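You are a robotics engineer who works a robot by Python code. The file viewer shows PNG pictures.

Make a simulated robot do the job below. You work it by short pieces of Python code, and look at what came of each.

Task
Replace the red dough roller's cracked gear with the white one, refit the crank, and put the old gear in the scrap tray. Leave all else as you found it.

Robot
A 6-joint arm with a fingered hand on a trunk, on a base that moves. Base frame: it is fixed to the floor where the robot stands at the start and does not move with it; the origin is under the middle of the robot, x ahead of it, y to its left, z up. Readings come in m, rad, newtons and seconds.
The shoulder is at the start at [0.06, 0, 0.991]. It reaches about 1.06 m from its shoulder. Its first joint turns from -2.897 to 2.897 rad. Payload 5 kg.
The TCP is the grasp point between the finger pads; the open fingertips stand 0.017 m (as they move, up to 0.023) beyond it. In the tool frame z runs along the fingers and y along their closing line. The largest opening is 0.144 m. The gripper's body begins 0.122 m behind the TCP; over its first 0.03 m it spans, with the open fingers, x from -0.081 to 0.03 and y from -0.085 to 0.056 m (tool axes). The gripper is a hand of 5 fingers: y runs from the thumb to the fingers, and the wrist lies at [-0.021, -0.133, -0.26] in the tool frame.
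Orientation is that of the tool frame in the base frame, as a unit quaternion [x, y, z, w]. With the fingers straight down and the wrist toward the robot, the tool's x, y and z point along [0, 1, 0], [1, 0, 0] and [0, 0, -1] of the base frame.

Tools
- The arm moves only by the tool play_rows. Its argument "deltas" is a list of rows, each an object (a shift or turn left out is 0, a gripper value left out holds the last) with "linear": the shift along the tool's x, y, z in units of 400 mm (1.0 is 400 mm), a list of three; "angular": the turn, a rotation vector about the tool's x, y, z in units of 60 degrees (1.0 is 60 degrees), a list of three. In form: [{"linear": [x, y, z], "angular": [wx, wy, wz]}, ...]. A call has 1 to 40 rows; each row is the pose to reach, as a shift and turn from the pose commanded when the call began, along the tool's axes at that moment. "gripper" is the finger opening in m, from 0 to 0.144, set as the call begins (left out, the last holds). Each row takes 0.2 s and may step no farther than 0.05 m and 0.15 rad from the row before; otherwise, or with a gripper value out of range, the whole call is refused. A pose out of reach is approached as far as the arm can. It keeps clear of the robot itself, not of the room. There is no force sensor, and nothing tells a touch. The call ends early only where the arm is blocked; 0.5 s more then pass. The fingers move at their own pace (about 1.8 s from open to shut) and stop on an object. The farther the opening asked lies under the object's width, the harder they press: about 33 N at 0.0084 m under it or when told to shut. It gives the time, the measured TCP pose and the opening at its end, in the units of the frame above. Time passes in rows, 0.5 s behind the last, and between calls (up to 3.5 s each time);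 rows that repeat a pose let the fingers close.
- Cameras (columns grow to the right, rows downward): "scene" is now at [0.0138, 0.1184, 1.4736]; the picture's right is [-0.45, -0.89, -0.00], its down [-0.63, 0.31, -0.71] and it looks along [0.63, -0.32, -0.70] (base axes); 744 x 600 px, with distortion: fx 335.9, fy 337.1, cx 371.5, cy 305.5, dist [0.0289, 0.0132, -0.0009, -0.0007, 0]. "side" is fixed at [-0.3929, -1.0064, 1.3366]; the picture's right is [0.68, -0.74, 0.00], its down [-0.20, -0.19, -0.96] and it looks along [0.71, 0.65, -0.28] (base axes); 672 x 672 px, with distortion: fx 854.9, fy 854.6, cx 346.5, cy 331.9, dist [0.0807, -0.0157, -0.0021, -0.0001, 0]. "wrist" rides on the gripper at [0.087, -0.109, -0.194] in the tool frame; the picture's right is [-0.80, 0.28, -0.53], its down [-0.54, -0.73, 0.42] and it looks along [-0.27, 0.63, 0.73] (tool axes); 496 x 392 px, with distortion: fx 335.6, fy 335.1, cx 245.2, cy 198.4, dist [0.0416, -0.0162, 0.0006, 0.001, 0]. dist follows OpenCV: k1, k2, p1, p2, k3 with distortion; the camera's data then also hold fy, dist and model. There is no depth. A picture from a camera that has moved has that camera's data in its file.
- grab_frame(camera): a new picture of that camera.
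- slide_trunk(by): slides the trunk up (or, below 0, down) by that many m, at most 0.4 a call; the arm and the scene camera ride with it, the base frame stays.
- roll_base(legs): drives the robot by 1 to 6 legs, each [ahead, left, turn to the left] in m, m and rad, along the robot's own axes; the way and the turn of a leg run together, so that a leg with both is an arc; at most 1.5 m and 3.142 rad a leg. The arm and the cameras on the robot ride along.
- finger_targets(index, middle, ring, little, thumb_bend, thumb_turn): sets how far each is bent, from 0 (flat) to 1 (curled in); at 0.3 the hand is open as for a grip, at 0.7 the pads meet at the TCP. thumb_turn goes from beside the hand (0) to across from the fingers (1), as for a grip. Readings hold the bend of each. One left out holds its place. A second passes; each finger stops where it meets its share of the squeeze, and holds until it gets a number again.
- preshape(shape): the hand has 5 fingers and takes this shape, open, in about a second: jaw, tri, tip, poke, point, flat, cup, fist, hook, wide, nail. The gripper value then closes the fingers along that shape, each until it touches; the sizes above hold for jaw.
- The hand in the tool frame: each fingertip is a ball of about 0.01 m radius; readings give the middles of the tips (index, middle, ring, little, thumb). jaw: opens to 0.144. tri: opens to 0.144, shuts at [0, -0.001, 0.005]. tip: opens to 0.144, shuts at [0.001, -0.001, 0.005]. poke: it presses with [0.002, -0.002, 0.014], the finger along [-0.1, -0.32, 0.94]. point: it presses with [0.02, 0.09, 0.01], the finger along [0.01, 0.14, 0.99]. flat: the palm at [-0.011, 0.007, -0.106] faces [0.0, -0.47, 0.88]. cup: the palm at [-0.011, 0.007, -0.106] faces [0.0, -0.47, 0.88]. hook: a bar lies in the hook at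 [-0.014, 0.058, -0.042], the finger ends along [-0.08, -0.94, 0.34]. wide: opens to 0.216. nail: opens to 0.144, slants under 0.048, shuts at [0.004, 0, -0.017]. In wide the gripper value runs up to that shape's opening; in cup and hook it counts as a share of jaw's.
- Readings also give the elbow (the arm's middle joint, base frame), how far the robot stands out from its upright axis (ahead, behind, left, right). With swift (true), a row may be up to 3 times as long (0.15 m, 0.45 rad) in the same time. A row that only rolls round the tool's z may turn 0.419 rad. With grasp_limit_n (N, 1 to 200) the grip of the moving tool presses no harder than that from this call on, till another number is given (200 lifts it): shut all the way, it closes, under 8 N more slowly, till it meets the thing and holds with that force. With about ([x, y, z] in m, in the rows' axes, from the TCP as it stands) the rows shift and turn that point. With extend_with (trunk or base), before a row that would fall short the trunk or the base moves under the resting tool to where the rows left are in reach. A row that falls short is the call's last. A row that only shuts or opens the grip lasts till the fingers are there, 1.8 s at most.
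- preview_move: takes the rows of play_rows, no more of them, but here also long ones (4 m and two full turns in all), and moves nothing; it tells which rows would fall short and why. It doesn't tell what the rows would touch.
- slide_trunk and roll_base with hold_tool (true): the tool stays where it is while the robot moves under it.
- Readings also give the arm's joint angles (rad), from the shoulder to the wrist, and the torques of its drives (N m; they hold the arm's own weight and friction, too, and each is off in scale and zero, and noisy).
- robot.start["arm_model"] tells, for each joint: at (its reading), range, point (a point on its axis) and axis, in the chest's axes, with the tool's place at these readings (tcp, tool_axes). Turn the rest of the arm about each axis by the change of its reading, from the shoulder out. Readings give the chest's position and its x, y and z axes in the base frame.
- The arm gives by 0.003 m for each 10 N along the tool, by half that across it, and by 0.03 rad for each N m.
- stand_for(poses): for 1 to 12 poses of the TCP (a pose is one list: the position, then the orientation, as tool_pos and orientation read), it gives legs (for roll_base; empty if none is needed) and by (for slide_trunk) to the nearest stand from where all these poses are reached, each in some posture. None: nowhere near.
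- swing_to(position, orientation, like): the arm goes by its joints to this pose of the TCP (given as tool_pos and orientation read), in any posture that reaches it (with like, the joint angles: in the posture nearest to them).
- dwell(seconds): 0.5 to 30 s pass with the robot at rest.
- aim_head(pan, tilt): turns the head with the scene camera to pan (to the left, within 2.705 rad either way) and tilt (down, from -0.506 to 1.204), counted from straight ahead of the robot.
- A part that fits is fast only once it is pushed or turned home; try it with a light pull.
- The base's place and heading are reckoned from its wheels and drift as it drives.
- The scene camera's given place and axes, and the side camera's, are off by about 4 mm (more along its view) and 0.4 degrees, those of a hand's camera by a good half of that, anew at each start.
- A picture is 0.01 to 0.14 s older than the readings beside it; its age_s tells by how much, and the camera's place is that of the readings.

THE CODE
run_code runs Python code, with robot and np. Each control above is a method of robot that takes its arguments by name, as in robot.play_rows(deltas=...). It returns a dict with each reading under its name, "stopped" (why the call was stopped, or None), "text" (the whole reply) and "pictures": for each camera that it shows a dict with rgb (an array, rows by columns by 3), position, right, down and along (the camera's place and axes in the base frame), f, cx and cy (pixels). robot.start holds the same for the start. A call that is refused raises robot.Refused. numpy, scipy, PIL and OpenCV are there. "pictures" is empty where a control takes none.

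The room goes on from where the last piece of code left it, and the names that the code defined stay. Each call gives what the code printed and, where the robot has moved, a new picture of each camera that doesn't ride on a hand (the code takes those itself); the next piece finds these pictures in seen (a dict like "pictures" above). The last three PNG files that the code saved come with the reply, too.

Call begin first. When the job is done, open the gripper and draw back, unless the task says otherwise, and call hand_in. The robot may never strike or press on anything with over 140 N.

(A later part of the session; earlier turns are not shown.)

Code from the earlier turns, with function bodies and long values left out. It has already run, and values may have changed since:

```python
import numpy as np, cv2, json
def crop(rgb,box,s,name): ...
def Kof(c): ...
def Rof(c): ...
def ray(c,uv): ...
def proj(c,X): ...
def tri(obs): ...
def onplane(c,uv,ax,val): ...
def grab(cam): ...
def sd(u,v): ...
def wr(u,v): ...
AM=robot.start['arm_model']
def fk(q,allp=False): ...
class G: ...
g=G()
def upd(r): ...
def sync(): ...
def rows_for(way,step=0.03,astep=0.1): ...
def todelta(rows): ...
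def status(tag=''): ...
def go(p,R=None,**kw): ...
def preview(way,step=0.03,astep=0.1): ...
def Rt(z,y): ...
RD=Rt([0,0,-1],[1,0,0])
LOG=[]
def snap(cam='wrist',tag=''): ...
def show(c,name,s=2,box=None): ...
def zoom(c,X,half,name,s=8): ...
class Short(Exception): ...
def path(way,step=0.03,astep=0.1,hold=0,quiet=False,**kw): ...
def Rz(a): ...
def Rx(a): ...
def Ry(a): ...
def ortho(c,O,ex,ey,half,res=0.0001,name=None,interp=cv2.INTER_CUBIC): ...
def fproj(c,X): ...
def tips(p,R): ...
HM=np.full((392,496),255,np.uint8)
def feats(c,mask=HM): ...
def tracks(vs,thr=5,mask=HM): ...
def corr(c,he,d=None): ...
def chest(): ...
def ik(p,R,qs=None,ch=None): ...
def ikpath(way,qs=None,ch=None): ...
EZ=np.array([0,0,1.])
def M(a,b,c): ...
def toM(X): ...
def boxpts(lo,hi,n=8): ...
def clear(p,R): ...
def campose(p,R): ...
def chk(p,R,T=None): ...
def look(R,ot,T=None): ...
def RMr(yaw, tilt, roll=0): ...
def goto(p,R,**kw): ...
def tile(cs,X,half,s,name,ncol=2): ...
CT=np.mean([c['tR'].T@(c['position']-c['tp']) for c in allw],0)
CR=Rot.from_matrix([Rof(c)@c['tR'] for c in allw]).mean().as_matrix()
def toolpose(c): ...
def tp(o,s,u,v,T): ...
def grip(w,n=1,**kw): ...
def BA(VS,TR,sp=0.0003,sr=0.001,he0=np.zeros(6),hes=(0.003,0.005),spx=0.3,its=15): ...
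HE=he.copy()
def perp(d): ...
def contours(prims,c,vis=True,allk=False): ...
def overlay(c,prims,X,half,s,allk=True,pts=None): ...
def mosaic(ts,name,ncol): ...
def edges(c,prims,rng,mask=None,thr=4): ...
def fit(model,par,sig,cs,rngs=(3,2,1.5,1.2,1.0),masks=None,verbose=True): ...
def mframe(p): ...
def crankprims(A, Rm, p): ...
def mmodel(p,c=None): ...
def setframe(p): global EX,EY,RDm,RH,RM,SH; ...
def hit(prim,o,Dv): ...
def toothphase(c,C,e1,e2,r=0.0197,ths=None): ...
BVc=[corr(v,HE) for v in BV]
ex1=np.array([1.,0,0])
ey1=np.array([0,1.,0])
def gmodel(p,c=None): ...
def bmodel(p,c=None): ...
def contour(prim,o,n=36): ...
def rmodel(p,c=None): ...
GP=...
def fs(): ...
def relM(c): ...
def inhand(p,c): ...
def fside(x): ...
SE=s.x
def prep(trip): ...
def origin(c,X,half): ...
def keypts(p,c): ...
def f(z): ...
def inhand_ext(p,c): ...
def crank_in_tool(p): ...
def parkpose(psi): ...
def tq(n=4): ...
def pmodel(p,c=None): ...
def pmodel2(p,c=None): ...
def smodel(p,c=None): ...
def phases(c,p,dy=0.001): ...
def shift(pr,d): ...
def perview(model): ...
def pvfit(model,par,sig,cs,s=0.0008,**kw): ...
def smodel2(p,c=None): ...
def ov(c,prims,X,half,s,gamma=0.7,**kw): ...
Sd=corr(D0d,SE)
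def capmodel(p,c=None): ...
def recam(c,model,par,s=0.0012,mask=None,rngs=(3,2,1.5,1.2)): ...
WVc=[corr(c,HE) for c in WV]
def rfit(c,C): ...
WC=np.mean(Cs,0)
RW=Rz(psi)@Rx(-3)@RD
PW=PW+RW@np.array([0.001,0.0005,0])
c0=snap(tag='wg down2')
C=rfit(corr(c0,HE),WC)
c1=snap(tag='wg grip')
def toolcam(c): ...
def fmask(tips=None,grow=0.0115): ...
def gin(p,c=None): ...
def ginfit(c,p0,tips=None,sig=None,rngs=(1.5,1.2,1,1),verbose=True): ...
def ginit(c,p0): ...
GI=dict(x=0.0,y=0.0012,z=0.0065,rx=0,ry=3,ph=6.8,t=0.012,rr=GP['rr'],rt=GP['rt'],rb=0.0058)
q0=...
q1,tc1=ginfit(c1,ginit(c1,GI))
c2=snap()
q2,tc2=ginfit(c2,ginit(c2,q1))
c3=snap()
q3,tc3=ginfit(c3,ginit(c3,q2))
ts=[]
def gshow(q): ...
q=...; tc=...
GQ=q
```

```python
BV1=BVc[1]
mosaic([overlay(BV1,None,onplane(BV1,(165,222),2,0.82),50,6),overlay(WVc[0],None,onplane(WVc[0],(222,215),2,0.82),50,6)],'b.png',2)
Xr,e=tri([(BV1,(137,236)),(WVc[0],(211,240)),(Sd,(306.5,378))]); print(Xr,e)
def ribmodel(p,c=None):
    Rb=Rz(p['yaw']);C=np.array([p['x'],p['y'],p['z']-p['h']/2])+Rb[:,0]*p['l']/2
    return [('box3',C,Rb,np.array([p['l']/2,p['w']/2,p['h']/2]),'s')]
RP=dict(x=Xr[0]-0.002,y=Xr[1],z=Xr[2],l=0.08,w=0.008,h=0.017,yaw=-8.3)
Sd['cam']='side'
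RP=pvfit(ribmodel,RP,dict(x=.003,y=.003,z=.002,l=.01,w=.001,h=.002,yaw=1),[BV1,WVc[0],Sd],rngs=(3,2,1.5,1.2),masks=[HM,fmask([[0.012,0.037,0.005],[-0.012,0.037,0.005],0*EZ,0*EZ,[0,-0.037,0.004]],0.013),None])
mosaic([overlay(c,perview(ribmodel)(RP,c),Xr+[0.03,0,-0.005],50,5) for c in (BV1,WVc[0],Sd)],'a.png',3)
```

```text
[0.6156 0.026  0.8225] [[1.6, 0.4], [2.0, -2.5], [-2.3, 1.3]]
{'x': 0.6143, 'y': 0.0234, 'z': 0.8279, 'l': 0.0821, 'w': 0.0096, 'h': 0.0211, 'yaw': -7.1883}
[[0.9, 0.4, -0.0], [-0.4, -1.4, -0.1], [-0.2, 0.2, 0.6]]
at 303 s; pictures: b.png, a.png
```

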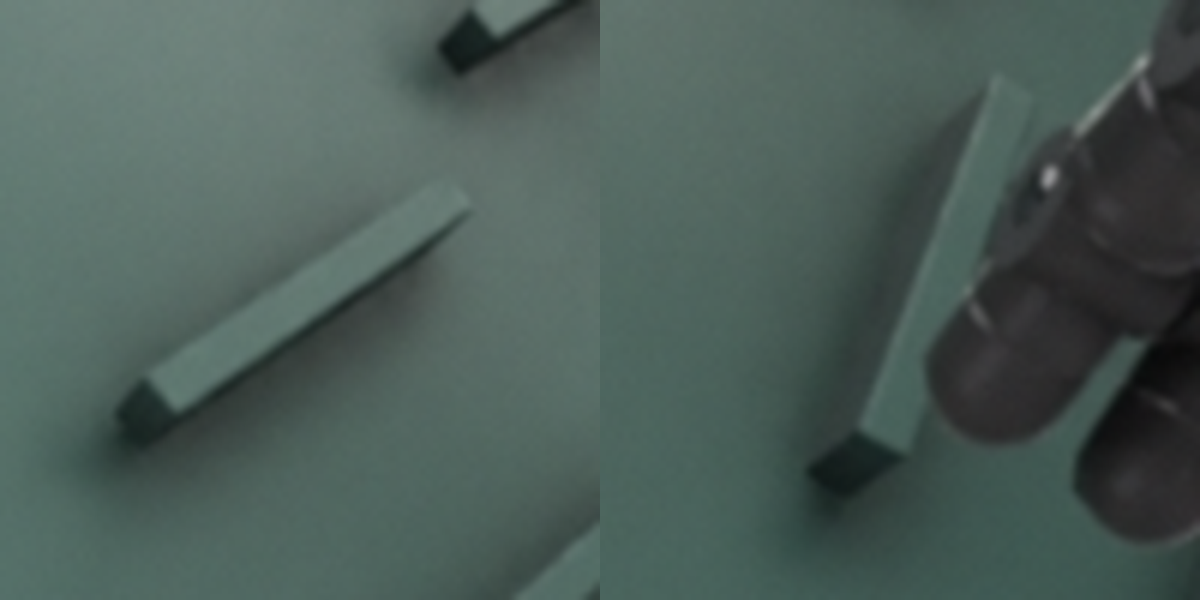

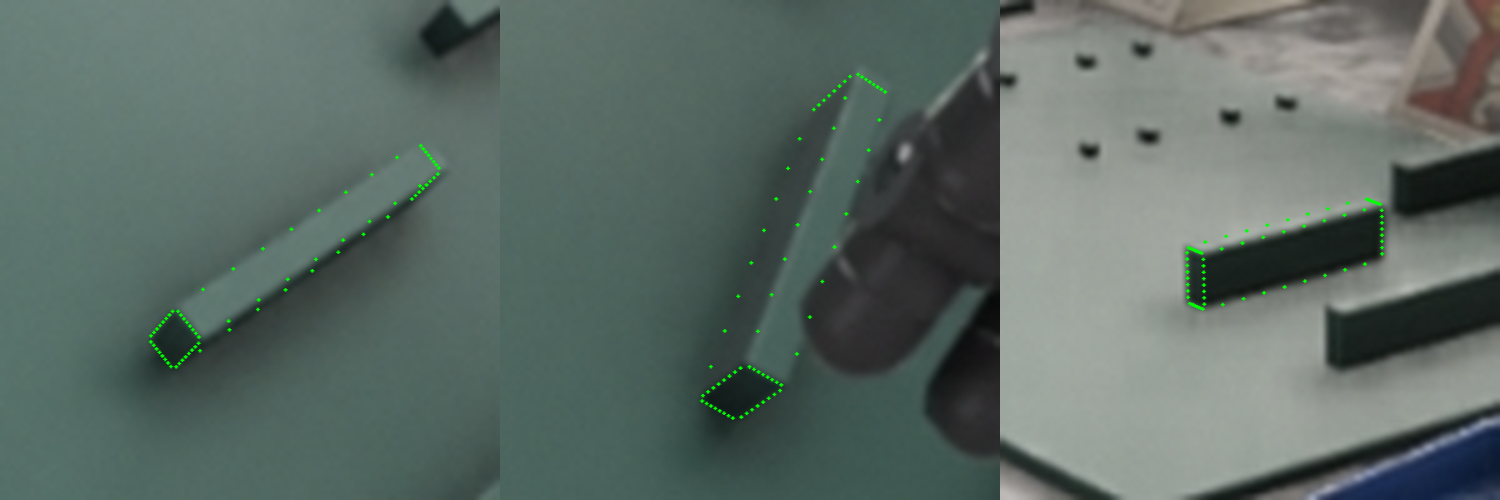

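```python
rd=Rz(-7.5)@np.array([1.,0,0]); RC_=np.array([RP['x'],RP['y'],0.827])+0.026*rd
RR=Rz(67.5)@Rx(-4)@RD
def gbottom(q): return np.array([q['x'],q['y'],q['z']])+(Rx(q['rx'])@Ry(q['ry']))[:,2]*0.012
PR=RC_-RR@gbottom(GQ)
way=[(PW+[0,0,0.045],RW),(PR+[0,0,0.025],RR)]
ikpath(way+[(PR,RR)])
path(way,step=0.015,astep=0.09); go(PR+[0,0,0.008],RR,step=0.006,hold=1); print(g.r['joint torques'])
c=snap(); q,tc=ginfit(c,ginit(c,GQ),verbose=False); print(gshow(q),g.r['finger_gap']); GQ=q
RP0_=dict(RP)
mosaic([ov(c,ribmodel(RP),RC_,80,4,gamma=1),overlay(corr(snap('side'),SE),ribmodel(RP),RC_+[0.0,0,0.01],40,8)],'a.png',2)
```

```text
Traceback (most recent call last):
  File "code14", line 20, in ikpath
    for pp,RR in rows: q,e,pts=ik(pp,RR,q,ch);m6=min(m6,abs(q[5]))
                               ~~^^^^^^^^^^^^
  File "code14", line 9, in ik
    e=err(q)
  File "code14", line 7, in err
    a,B=fk(q);return np.concatenate([pl-a,0.3*Rot.from_matrix(Rl@B.T).as_rotvec()])
        ~~^^^
  File "code5", line 13, in fk
    Ri=Rot.from_rotvec(AX[i]/np.linalg.norm(AX[i])*(q[i]-q0[i])).as_matrix()
                                                         ~~^^^
KeyError: 0
at 303 s; pictures: none, as the robot has not moved
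```

```python
q0=np.array(AM['at'])
ikpath(way+[(PR,RR)])
path(way,step=0.015,astep=0.09); go(PR+[0,0,0.008],RR,step=0.006,hold=1); print(g.r['joint torques'])
c=snap(); q,tc=ginfit(c,ginit(c,GQ),verbose=False); print(gshow(q),g.r['finger_gap']); GQ=q
mosaic([ov(c,ribmodel(RP),RC_,80,4,gamma=1),overlay(corr(snap('side'),SE),ribmodel(RP),RC_+[0.0,0,0.01],40,8)],'a.png',2)
```

```text
[0.55  0.09  0.871] q [-0.89  0.37  0.    1.73 -0.96  0.84  1.02] e 0.0000  min|q6| 0.84 elbow [ 0.14 -0.17  1.31] wrist [0.42 0.08 1.13]
[0.637 0.018 0.87 ] q [-0.45  0.52  0.    1.51  0.46  0.87 -1.56] e 0.0000  min|q6| 0.44 elbow [ 0.22 -0.22  1.28] wrist [ 0.59 -0.11  1.13]
[0.637 0.018 0.845] q [-0.45  0.54  0.    1.54  0.51  0.82 -1.59] e 0.0000  min|q6| 0.82 elbow [ 0.23 -0.22  1.27] wrist [ 0.59 -0.11  1.11]
 t 307.2 p [0.6369 0.018  0.8712] err mm [-0.3 -0.2  0.8] rot deg [-0.09  0.28  0.1 ] gap 0.0207 stopped None
 t 308.8 p [0.6362 0.0181 0.8534] err mm [-1.  -0.1  0. ] rot deg [ 0.03  0.25 -0.12] gap 0.0207 stopped None
[-0.4, -31.74, -0.46, -15.98, 1.68, -0.18, 0.32]
{'x': -1.18, 'y': 6.0, 'z': 6.19, 'rx': -3.63, 'ry': 7.84, 'ph': 11.94} 0.0207
at 309 s; pictures: scene, side, a.png
```

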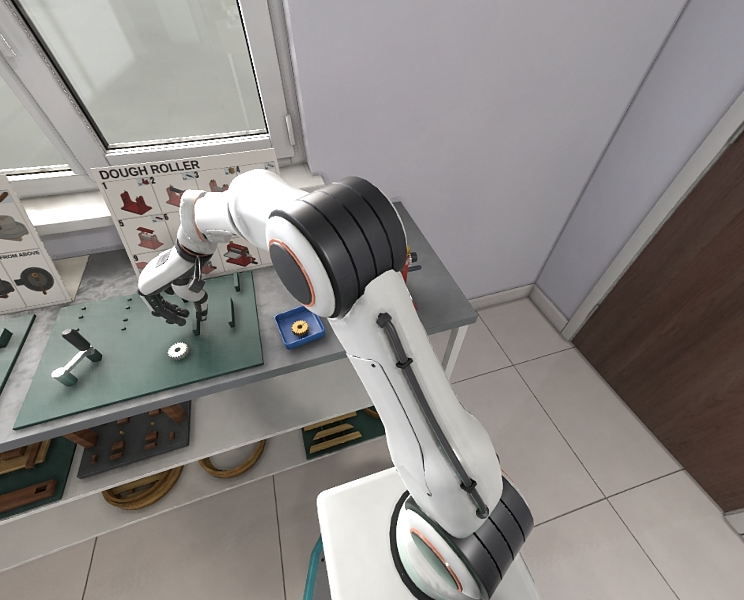

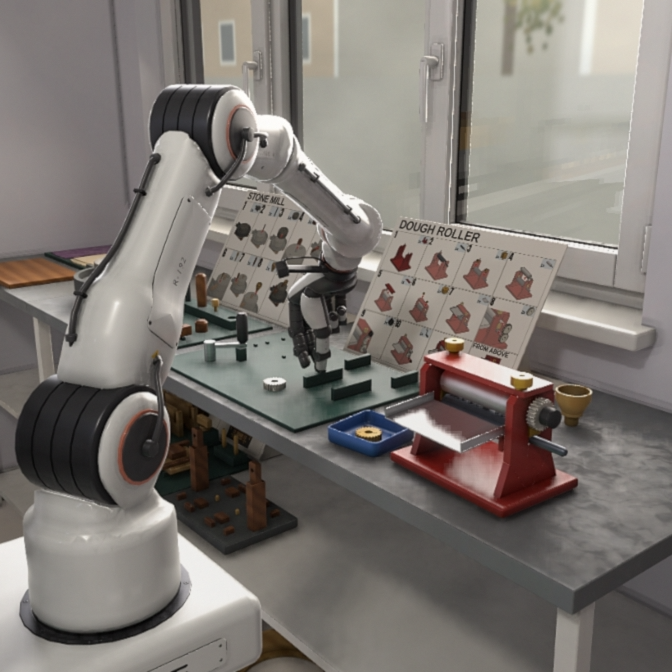

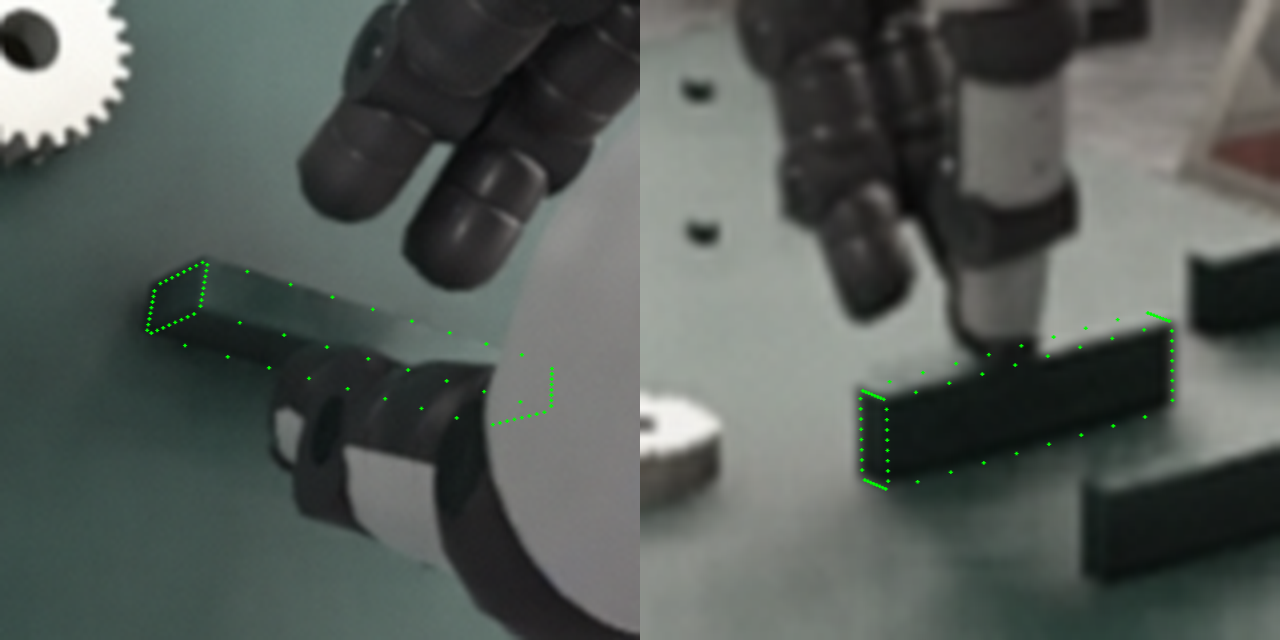

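```python
W3=onplane(corr(c,HE),(fproj(corr(c,HE),RC_)[0]-80+np.array([28,40])/4),2,0.8197); print(W3)
go(PR+[0,0,0.045],RR,step=0.015); grip(0.058,1)
RR0=Rz(67.5)@RD
go(W3+[0.02,0.0,0.06],RR0,hold=1); cA=snap(tag='wg3')
C=rfit(corr(cA,HE),W3); print(C,toothphase(corr(cA,HE),C,ex1,ey1))
mosaic([ov(cA,[('ring',C,EZ,0.006,'a')]+ribmodel(RP),C,120,4,gamma=1)],'a.png',1)
```

```text
[0.5806 0.0661 0.8197]
 t 309.8 p [0.6369 0.0186 0.8915] err mm [-0.3  0.4  1.1] rot deg [ 0.03  0.25 -0.12] gap 0.0207 stopped None
 t 311.8 p [0.5995 0.067  0.8794] err mm [-1.1  0.9 -0.3] rot deg [ 0.11 -0.02 -0.23] gap 0.0562 stopped None
[0.5788 0.0654 0.8197] (np.float64(-6.03506468805408), np.float64(31.543011275693807))
at 312 s; pictures: scene, side, a.png
```

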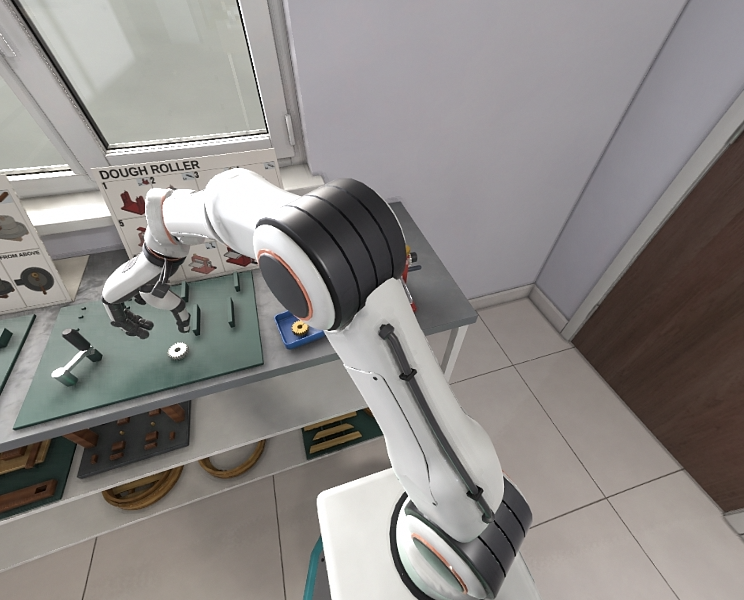

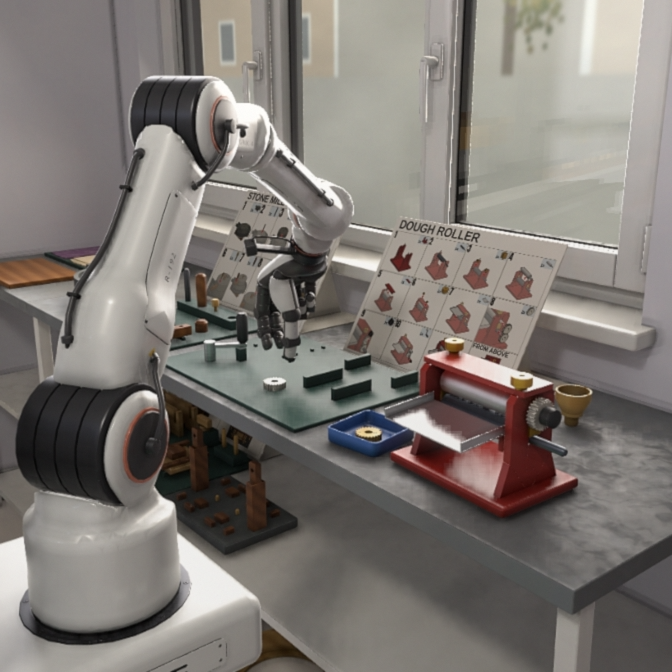

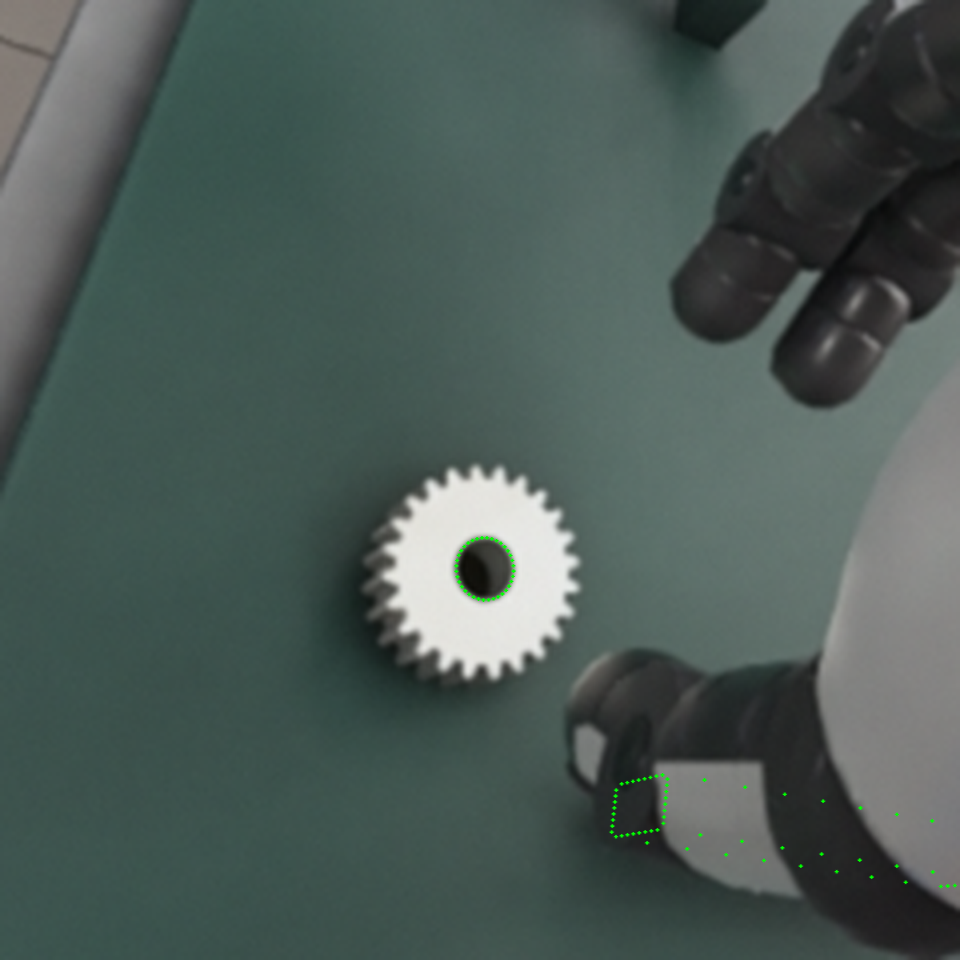

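```python
WC=np.array([0.5793,0.0656,0.8197]); RW=Rz(77.2)@Rx(-0.5)@RD
PW=WC-RW@np.array([-0.0005,0.0015,0.006]); PW[2]=0.8265
PR=RC_-RW@np.array([-0.001,0.0025,0.018])
ikpath([(PW+[0,0,0.03],RW),(PW,RW),(PR,RW)])
grip(0.052,1)
go(PW+[0,0,0.04],RW); go(PW+[0,0,0.014],RW,step=0.008,hold=1); c=snap(); C=rfit(corr(c,HE),WC); p_,R_=toolpose(c); d=R_.T@(C-p_); print(C,'in tool',d,g.r['joint torques']); t0=g.r['joint torques'][1]
assert np.linalg.norm(C[:2]-WC[:2])<0.004
for dz in (0.004,0.001,-0.0005,-0.002,-0.0035,-0.005):
    go(PW+[0,0,dz],RW,step=0.004,hold=1,quiet=True); print(dz,g.p[2],np.round((g.p-g.pc)*1000,1),g.r['joint torques'],g.r['finger_gap'])
    if g.r['joint torques'][1]>t0+1.8: break
c0=snap(tag='wg down3'); GI0={**GI,'ry':0.5}; qa,tc=ginfit(c0,ginit(c0,GI0),verbose=False); print(gshow(qa)); fs()
mosaic([overlay(tc,gin(qa),np.array([0,0,0.008]),60,6),overlay(corr(snap('side'),SE),None,WC+[0.0,0,0.01],36,10)],'a.png',2)
```

```text
[0.578 0.064 0.856] q [-0.52  0.51  0.    1.56  0.49  0.95 -1.69] e 0.0000  min|q6| 0.95 elbow [ 0.21 -0.21  1.28] wrist [ 0.57 -0.07  1.12]
[0.578 0.064 0.826] q [-0.52  0.54  0.    1.59  0.55  0.9  -1.73] e 0.0000  min|q6| 0.90 elbow [ 0.22 -0.2   1.27] wrist [ 0.57 -0.07  1.09]
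[0.638 0.018 0.845] q [-0.41  0.64  0.    1.39  0.44  1.07 -1.77] e 0.0000  min|q6| 0.98 elbow [ 0.26 -0.22  1.25] wrist [ 0.63 -0.12  1.11]
 t 313.6 p [0.5779 0.0647 0.8671] err mm [-0.5  0.4  0.6] rot deg [0.07 0.15 0.06] gap 0.0523 stopped None
 t 315.2 p [0.5784 0.0665 0.8402] err mm [-0.   2.2 -0.3] rot deg [-0.04  0.16  0.06] gap 0.0523 stopped None
[0.5795 0.066  0.8197] in tool [-0.0022  0.0009  0.0206] [-0.73, -30.31, -0.31, -16.36, 1.92, 0.27, 0.18]
0.004 0.8319 [-1.2  0.7  1.4] [-0.59, -30.77, -0.12, -15.87, 1.89, 0.29, 0.15] 0.0523
0.001 0.8296 [-1.2  0.   2.1] [-0.79, -30.82, -0.41, -15.63, 1.97, 0.15, 0.17] 0.0523
-0.0005 0.8271 [0.4 0.9 1.1] [-0.53, -30.46, -0.26, -16.29, 2.04, 0.16, 0.15] 0.0523
-0.002 0.8253 [-0.1 -0.3  0.8] [-1.33, -30.64, -0.02, -15.7, 1.98, 0.16, 0.11] 0.0523
-0.0035 0.8248 [ 0.2 -0.3  1.8] [0.18, -29.28, 0.08, -15.51, 1.74, 0.07, 0.07] 0.0524
-0.005 0.825 [ 0.3 -0.2  3.5] [-0.23, -27.48, 0.26, -14.1, 1.46, 0.0, 0.09] 0.0502
{'x': -2.17, 'y': 1.82, 'z': 6.92, 'rx': -0.18, 'ry': 1.03, 'ph': 7.01}
gap 0.0502 tri [0.56, 0.55, 0.95, 0.96, 0.57, 1.0] [[0.0125, 0.0357, 0.0064], [-0.0117, 0.0364, 0.0054], [-0.0354, -0.0113, -0.0794], [-0.0512, -0.0118, -0.0875], [0.0003, -0.0368, 0.0055]]
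at 319 s; pictures: scene, side, a.png
```

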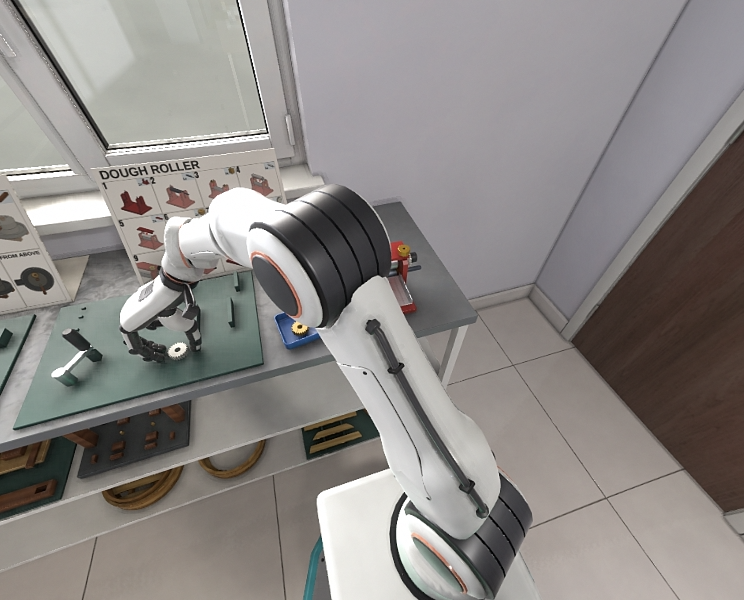

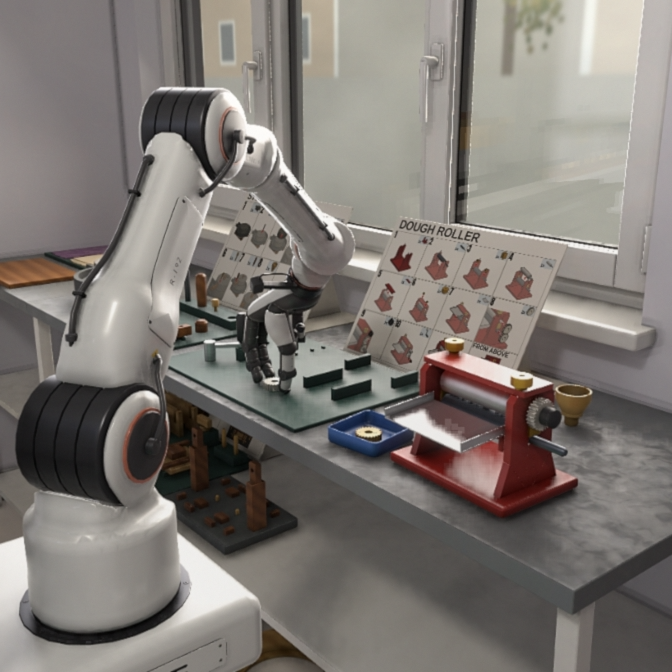

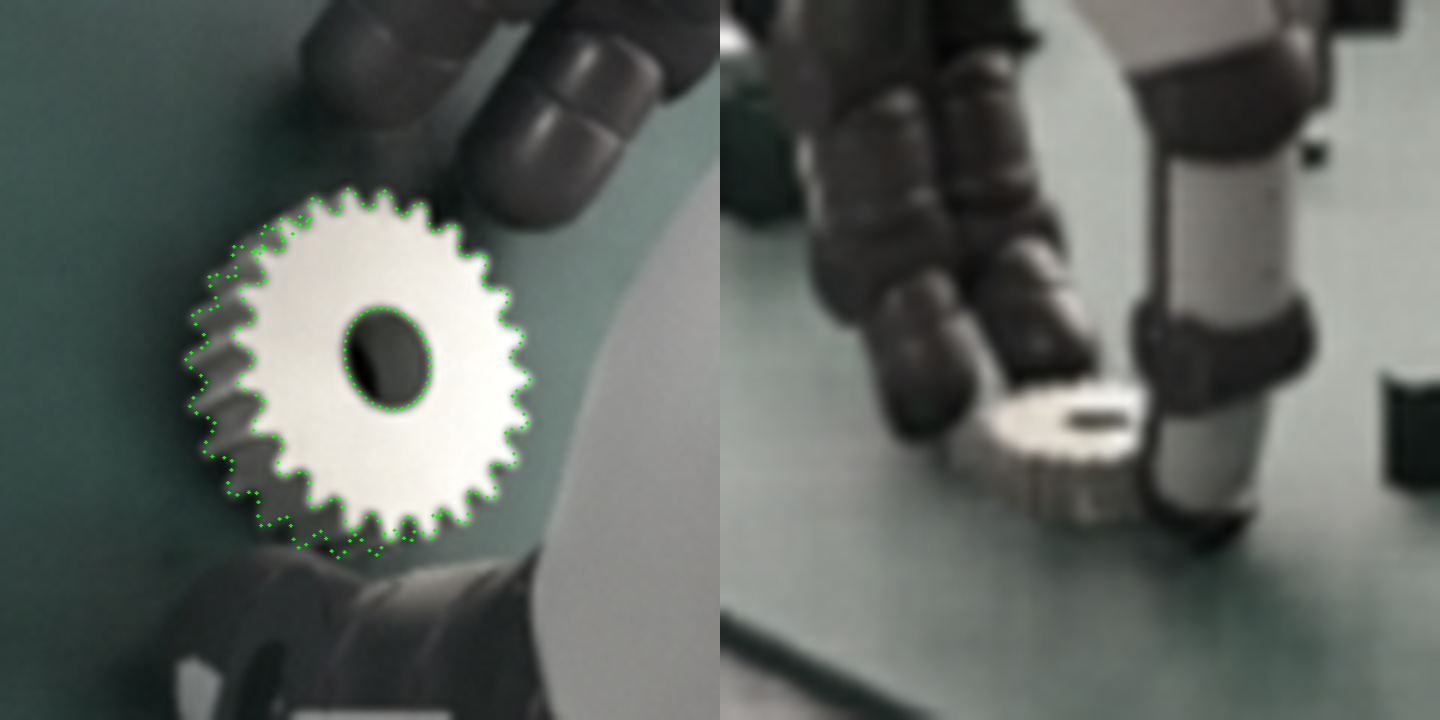

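```python
PW=PW+RW@np.array([-0.0018,0,0])
path([(g.pc+[0,0,0.003],RW),(PW+[0,0,-0.002],RW),(PW+[0,0,-0.004],RW)],step=0.003)
grip(0.042,1,grasp_limit_n=9); grip(0.032,2); fs(); print(g.r['joint torques'])
c1=snap(); qb,tc1=ginfit(c1,ginit(c1,GI0),verbose=False); print(gshow(qb))
go(PW+[0,0,0.006],RW,step=0.004); c2=snap(); qc,tc2=ginfit(c2,ginit(c2,qb),verbose=False); print(gshow(qc),g.r['finger_gap'])
ok=qc['z']<0.0085 and g.r['finger_gap']>0.033
if ok:
    PR=RC_-RW@gbottom(qc); zc=PR[2]+0.006
    path([([PW[0],PW[1],zc],RW),([PR[0],PR[1],zc],RW),(PR+[0,0,0.0],RW)],step=0.018)
    print(g.r['joint torques'])
c3=snap(); qd,tc3=ginfit(c3,ginit(c3,qc),verbose=False); print(gshow(qd),g.r['finger_gap'])
mosaic([overlay(tc2,gin(qc),np.array([0,0,0.008]),60,4),ov(c3,ribmodel(RP),RC_+[0,0,0.01],60,4,gamma=1),overlay(corr(snap('side'),SE),None,g.p,40,6)],'a.png',3)
```

```text
t 320.1 p [0.5789 0.0653 0.8253] err mm [-1.3  1.4  2.8] rot deg [ 0.07  0.15 -0.17] gap 0.0514 stopped None
gap 0.0339 tri [0.61, 0.6, 1.0, 1.0, 0.61, 1.0] [[0.0114, 0.0276, 0.0062], [-0.0122, 0.0278, 0.0046], [-0.0358, -0.0058, -0.0932], [-0.0525, -0.0088, -0.0998], [0.001, -0.0235, 0.0034]]
[-0.11, -28.37, -0.43, -13.65, 1.24, -0.04, 0.11]
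{'x': -1.03, 'y': 4.08, 'z': 5.97, 'rx': 0.05, 'ry': 1.39, 'ph': -6.91}
 t 323.2 p [0.5793 0.0648 0.8327] err mm [-0.9  0.9  0.2] rot deg [ 0.19  0.13 -0.06] gap 0.0319 stopped None
{'x': -0.79, 'y': 2.91, 'z': 6.13, 'rx': -0.58, 'ry': 1.8, 'ph': 7.16} 0.0319
{'x': -0.82, 'y': 2.95, 'z': 6.2, 'rx': -0.53, 'ry': 1.74, 'ph': -7.85} 0.0319
at 323 s; pictures: scene, side, a.png
```

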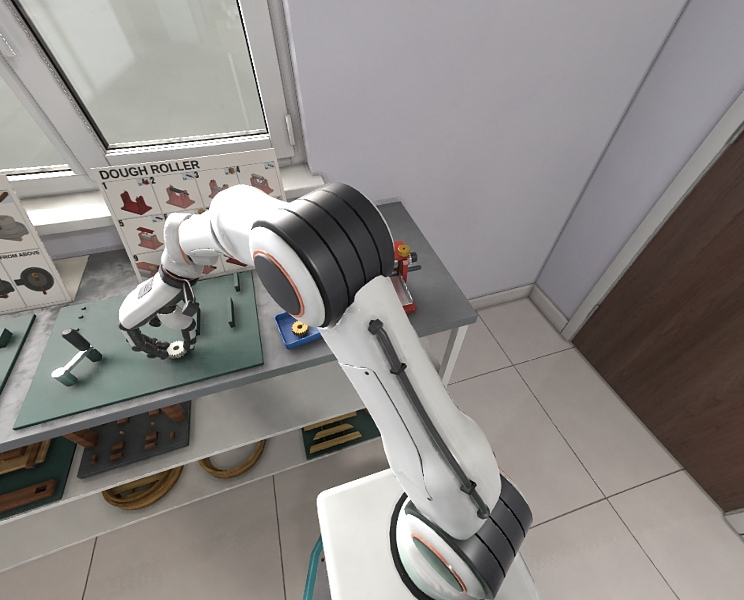

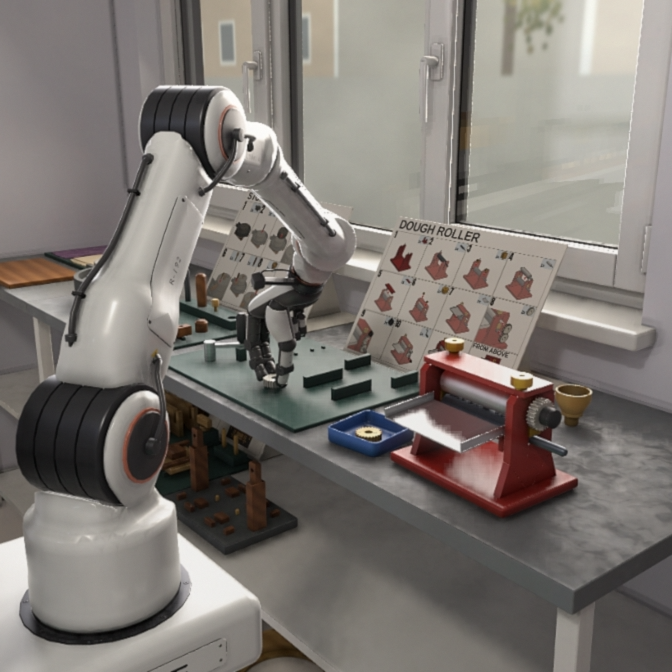

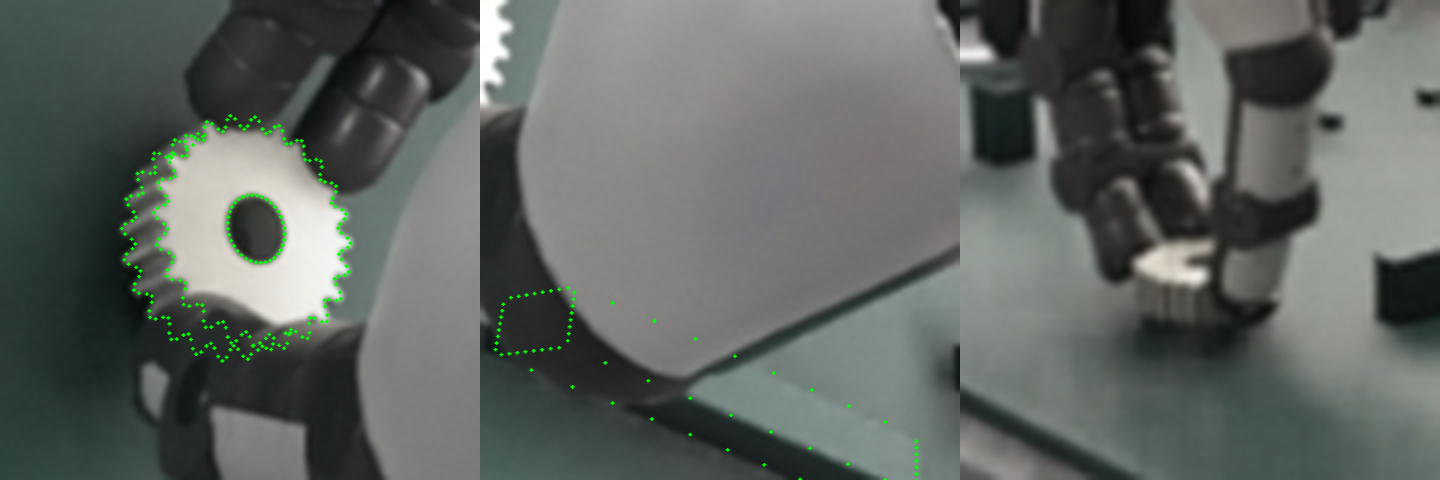

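```python
PR=RC_-RW@gbottom(qd); zc=PR[2]+0.006
path([([PW[0],PW[1],zc],RW),([PR[0],PR[1],zc],RW),(PR+[0,0,0.0],RW)],step=0.018)
print(g.r['joint torques'])
c3=snap(); qd,tc3=ginfit(c3,ginit(c3,qc),verbose=False); print(gshow(qd),g.r['finger_gap'])
mosaic([overlay(tc3,gin(qd),np.array([0,0,0.008]),60,4),ov(c3,ribmodel(RP),RC_+[0,0,0.01],60,4,gamma=1),overlay(corr(snap('side'),SE),None,g.p,40,6)],'a.png',3)
```

```text
t 325.3 p [0.6368 0.0187 0.8484] err mm [-2.   1.6  3.2] rot deg [ 0.19  0.13 -0.06] gap 0.0329 stopped None
[-0.41, -30.99, -0.41, -14.69, 1.77, -0.01, 0.17]
{'x': -0.94, 'y': 2.84, 'z': 6.14, 'rx': -0.85, 'ry': 1.24, 'ph': -7.85} 0.0329
at 325 s; pictures: scene, side, a.png
```

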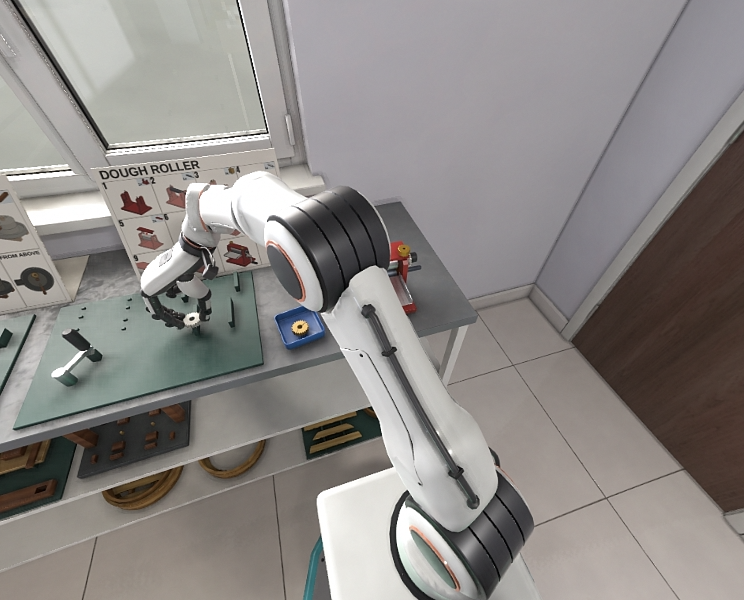

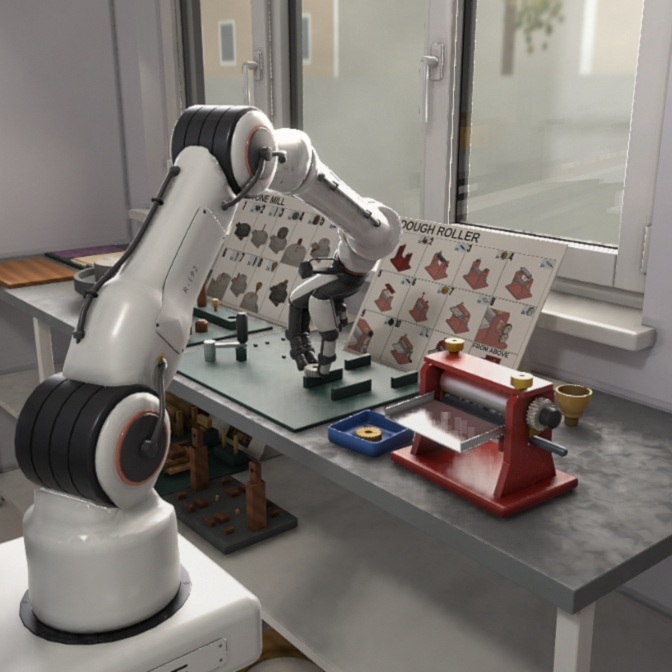

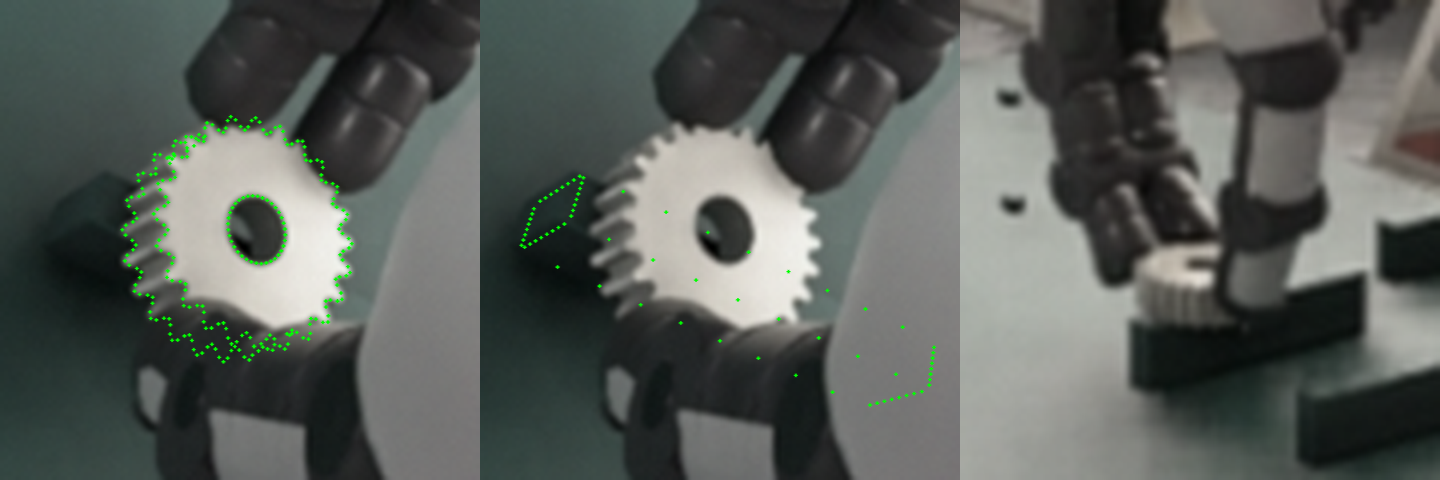

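```python
grip(0.046,3); fs(); status(); print(g.r['joint torques'])
c4=snap(); qe,tc4=ginfit(c4,ginit(c4,{**qd,'z':0.004}),verbose=False); print(gshow(qe))
p_,R_=toolpose(c4); Gw=p_+R_@np.array([qe['x'],qe['y'],qe['z']]); print('gear top world',Gw,'rib',RC_, 'axis',R_@(Rx(qe['rx'])@Ry(qe['ry']))[:,2])
mosaic([overlay(tc4,gin(qe),np.array([0,0,0.008]),60,4),ov(c4,ribmodel(RP),RC_+[0,0,0.01],60,4,gamma=1),overlay(corr(snap('side'),SE),None,g.p,40,6)],'a.png',3)
```

```text
gap 0.0433 tri [0.57, 0.57, 0.95, 0.96, 0.58, 1.0] [[0.0125, 0.0326, 0.0064], [-0.0115, 0.0329, 0.0063], [-0.0347, -0.0104, -0.0794], [-0.0523, -0.0099, -0.0888], [0.0002, -0.0341, 0.0055]]
 t 327.2 p [0.6371 0.0184 0.846 ] err mm [-1.7  1.3  0.8] rot deg [ 0.06  0.03 -0.06] gap 0.0433 stopped None
[-0.6, -32.68, -0.1, -16.03, 2.2, 0.32, 0.11]
{'x': -0.51, 'y': 3.01, 'z': 4.34, 'rx': 0.26, 'ry': 1.1, 'ph': -7.42}
gear top world [0.6394 0.0202 0.8398] rib [0.6401 0.02   0.827 ] axis [-0.0113 -0.0034 -0.9999]
at 327 s; pictures: scene, side, a.png
```

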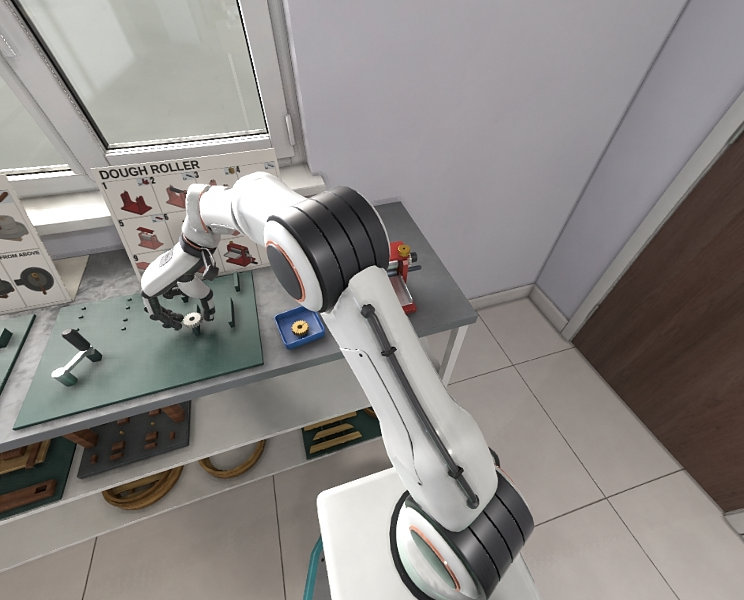

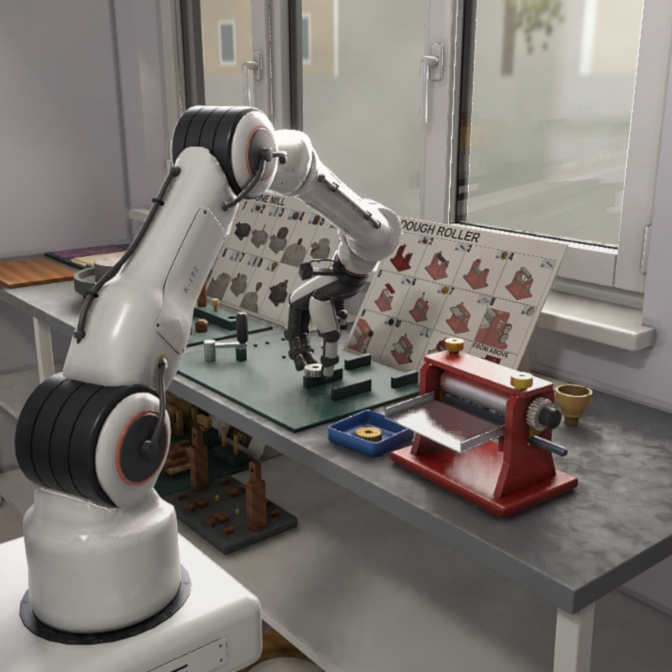

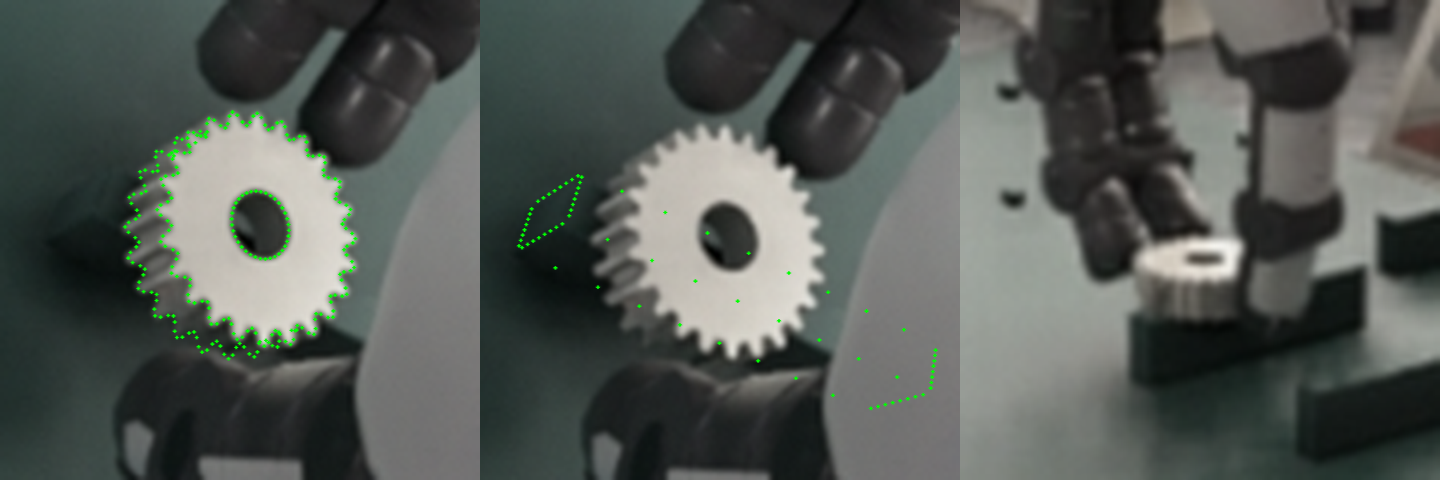

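```python
Gc=g.pc+g.Rc@np.array([qe['x'],qe['y'],qe['z']])
RW2=Rz(78)@Rx(-4)@RD
PR2=Gc-RW2@np.array([-0.0005,0.0022,0.0008])
go(PR2,RW2,step=0.002,astep=0.03,hold=1)
c5=snap(); qf,tc5=ginfit(c5,ginit(c5,{**qe,'z':0.001,'ry':4}),verbose=False); print(gshow(qf))
grip(0.024,4,grasp_limit_n=18); fs(); status()
c6=snap(); qg,tc6=ginfit(c6,ginit(c6,qf),verbose=False); print(gshow(qg))
go(PR2+[0,0,0.005],RW2,step=0.002,hold=1)
q=qg
for i in range(4):
    c=snap(); q,tc=ginfit(c,ginit(c,q),verbose=False); print(g.r['clock'],gshow(q),g.r['finger_gap']); 
    if i<3: upd(robot.dwell(seconds=4))
GQ=q; fs()
mosaic([overlay(tc5,gin(qf),np.array([0,0,0.008]),60,4),overlay(tc,gin(q),np.array([0,0,0.008]),60,4),overlay(corr(snap('side'),SE),None,g.p,40,6)],'a.png',3)
```

```text
t 328.3 p [0.6378 0.0194 0.8433] err mm [-1.2  1.5  1.7] rot deg [ 0.06 -0.04  0.17] gap 0.0431 stopped None
{'x': 1.01, 'y': 2.26, 'z': 1.62, 'rx': 0.6, 'ry': 4.49, 'ph': 6.58}
gap 0.0293 tri [0.61, 0.63, 1.0, 1.0, 0.61, 1.0] [[0.0124, 0.0252, 0.006], [-0.012, 0.023, 0.0059], [-0.0351, -0.0089, -0.0906], [-0.0509, -0.0088, -0.0983], [-0.0006, -0.0267, 0.0039]]
 t 330.0 p [0.6378 0.0195 0.8433] err mm [-1.2  1.6  1.7] rot deg [ 0.06 -0.04  0.17] gap 0.0293 stopped None
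{'x': 2.73, 'y': 1.87, 'z': 0.95, 'rx': 1.2, 'ry': 3.89, 'ph': 5.76}
 t 330.9 p [0.637  0.0178 0.8468] err mm [-2.  -0.1  0.2] rot deg [-0.04  0.09  0.17] gap 0.0292 stopped None
330.9 {'x': 2.67, 'y': 1.93, 'z': 1.17, 'rx': 1.08, 'ry': 3.43, 'ph': 5.79} 0.0292
334.9 {'x': 2.43, 'y': 1.48, 'z': 0.65, 'rx': 0.81, 'ry': 4.51, 'ph': 6.08} 0.03
338.9 {'x': 2.4, 'y': 1.52, 'z': 0.71, 'rx': 0.72, 'ry': 4.49, 'ph': 6.05} 0.03
342.9 {'x': 2.57, 'y': 1.32, 'z': 0.33, 'rx': 0.71, 'ry': 4.73, 'ph': 6.17} 0.03
gap 0.03 tri [0.62, 0.63, 1.0, 1.0, 0.61, 1.0] [[0.0118, 0.0254, 0.0047], [-0.012, 0.023, 0.0059], [-0.0363, -0.0058, -0.0924], [-0.0525, -0.0069, -0.1013], [-0.0006, -0.0267, 0.0039]]
at 343 s; pictures: scene, side, a.png
```

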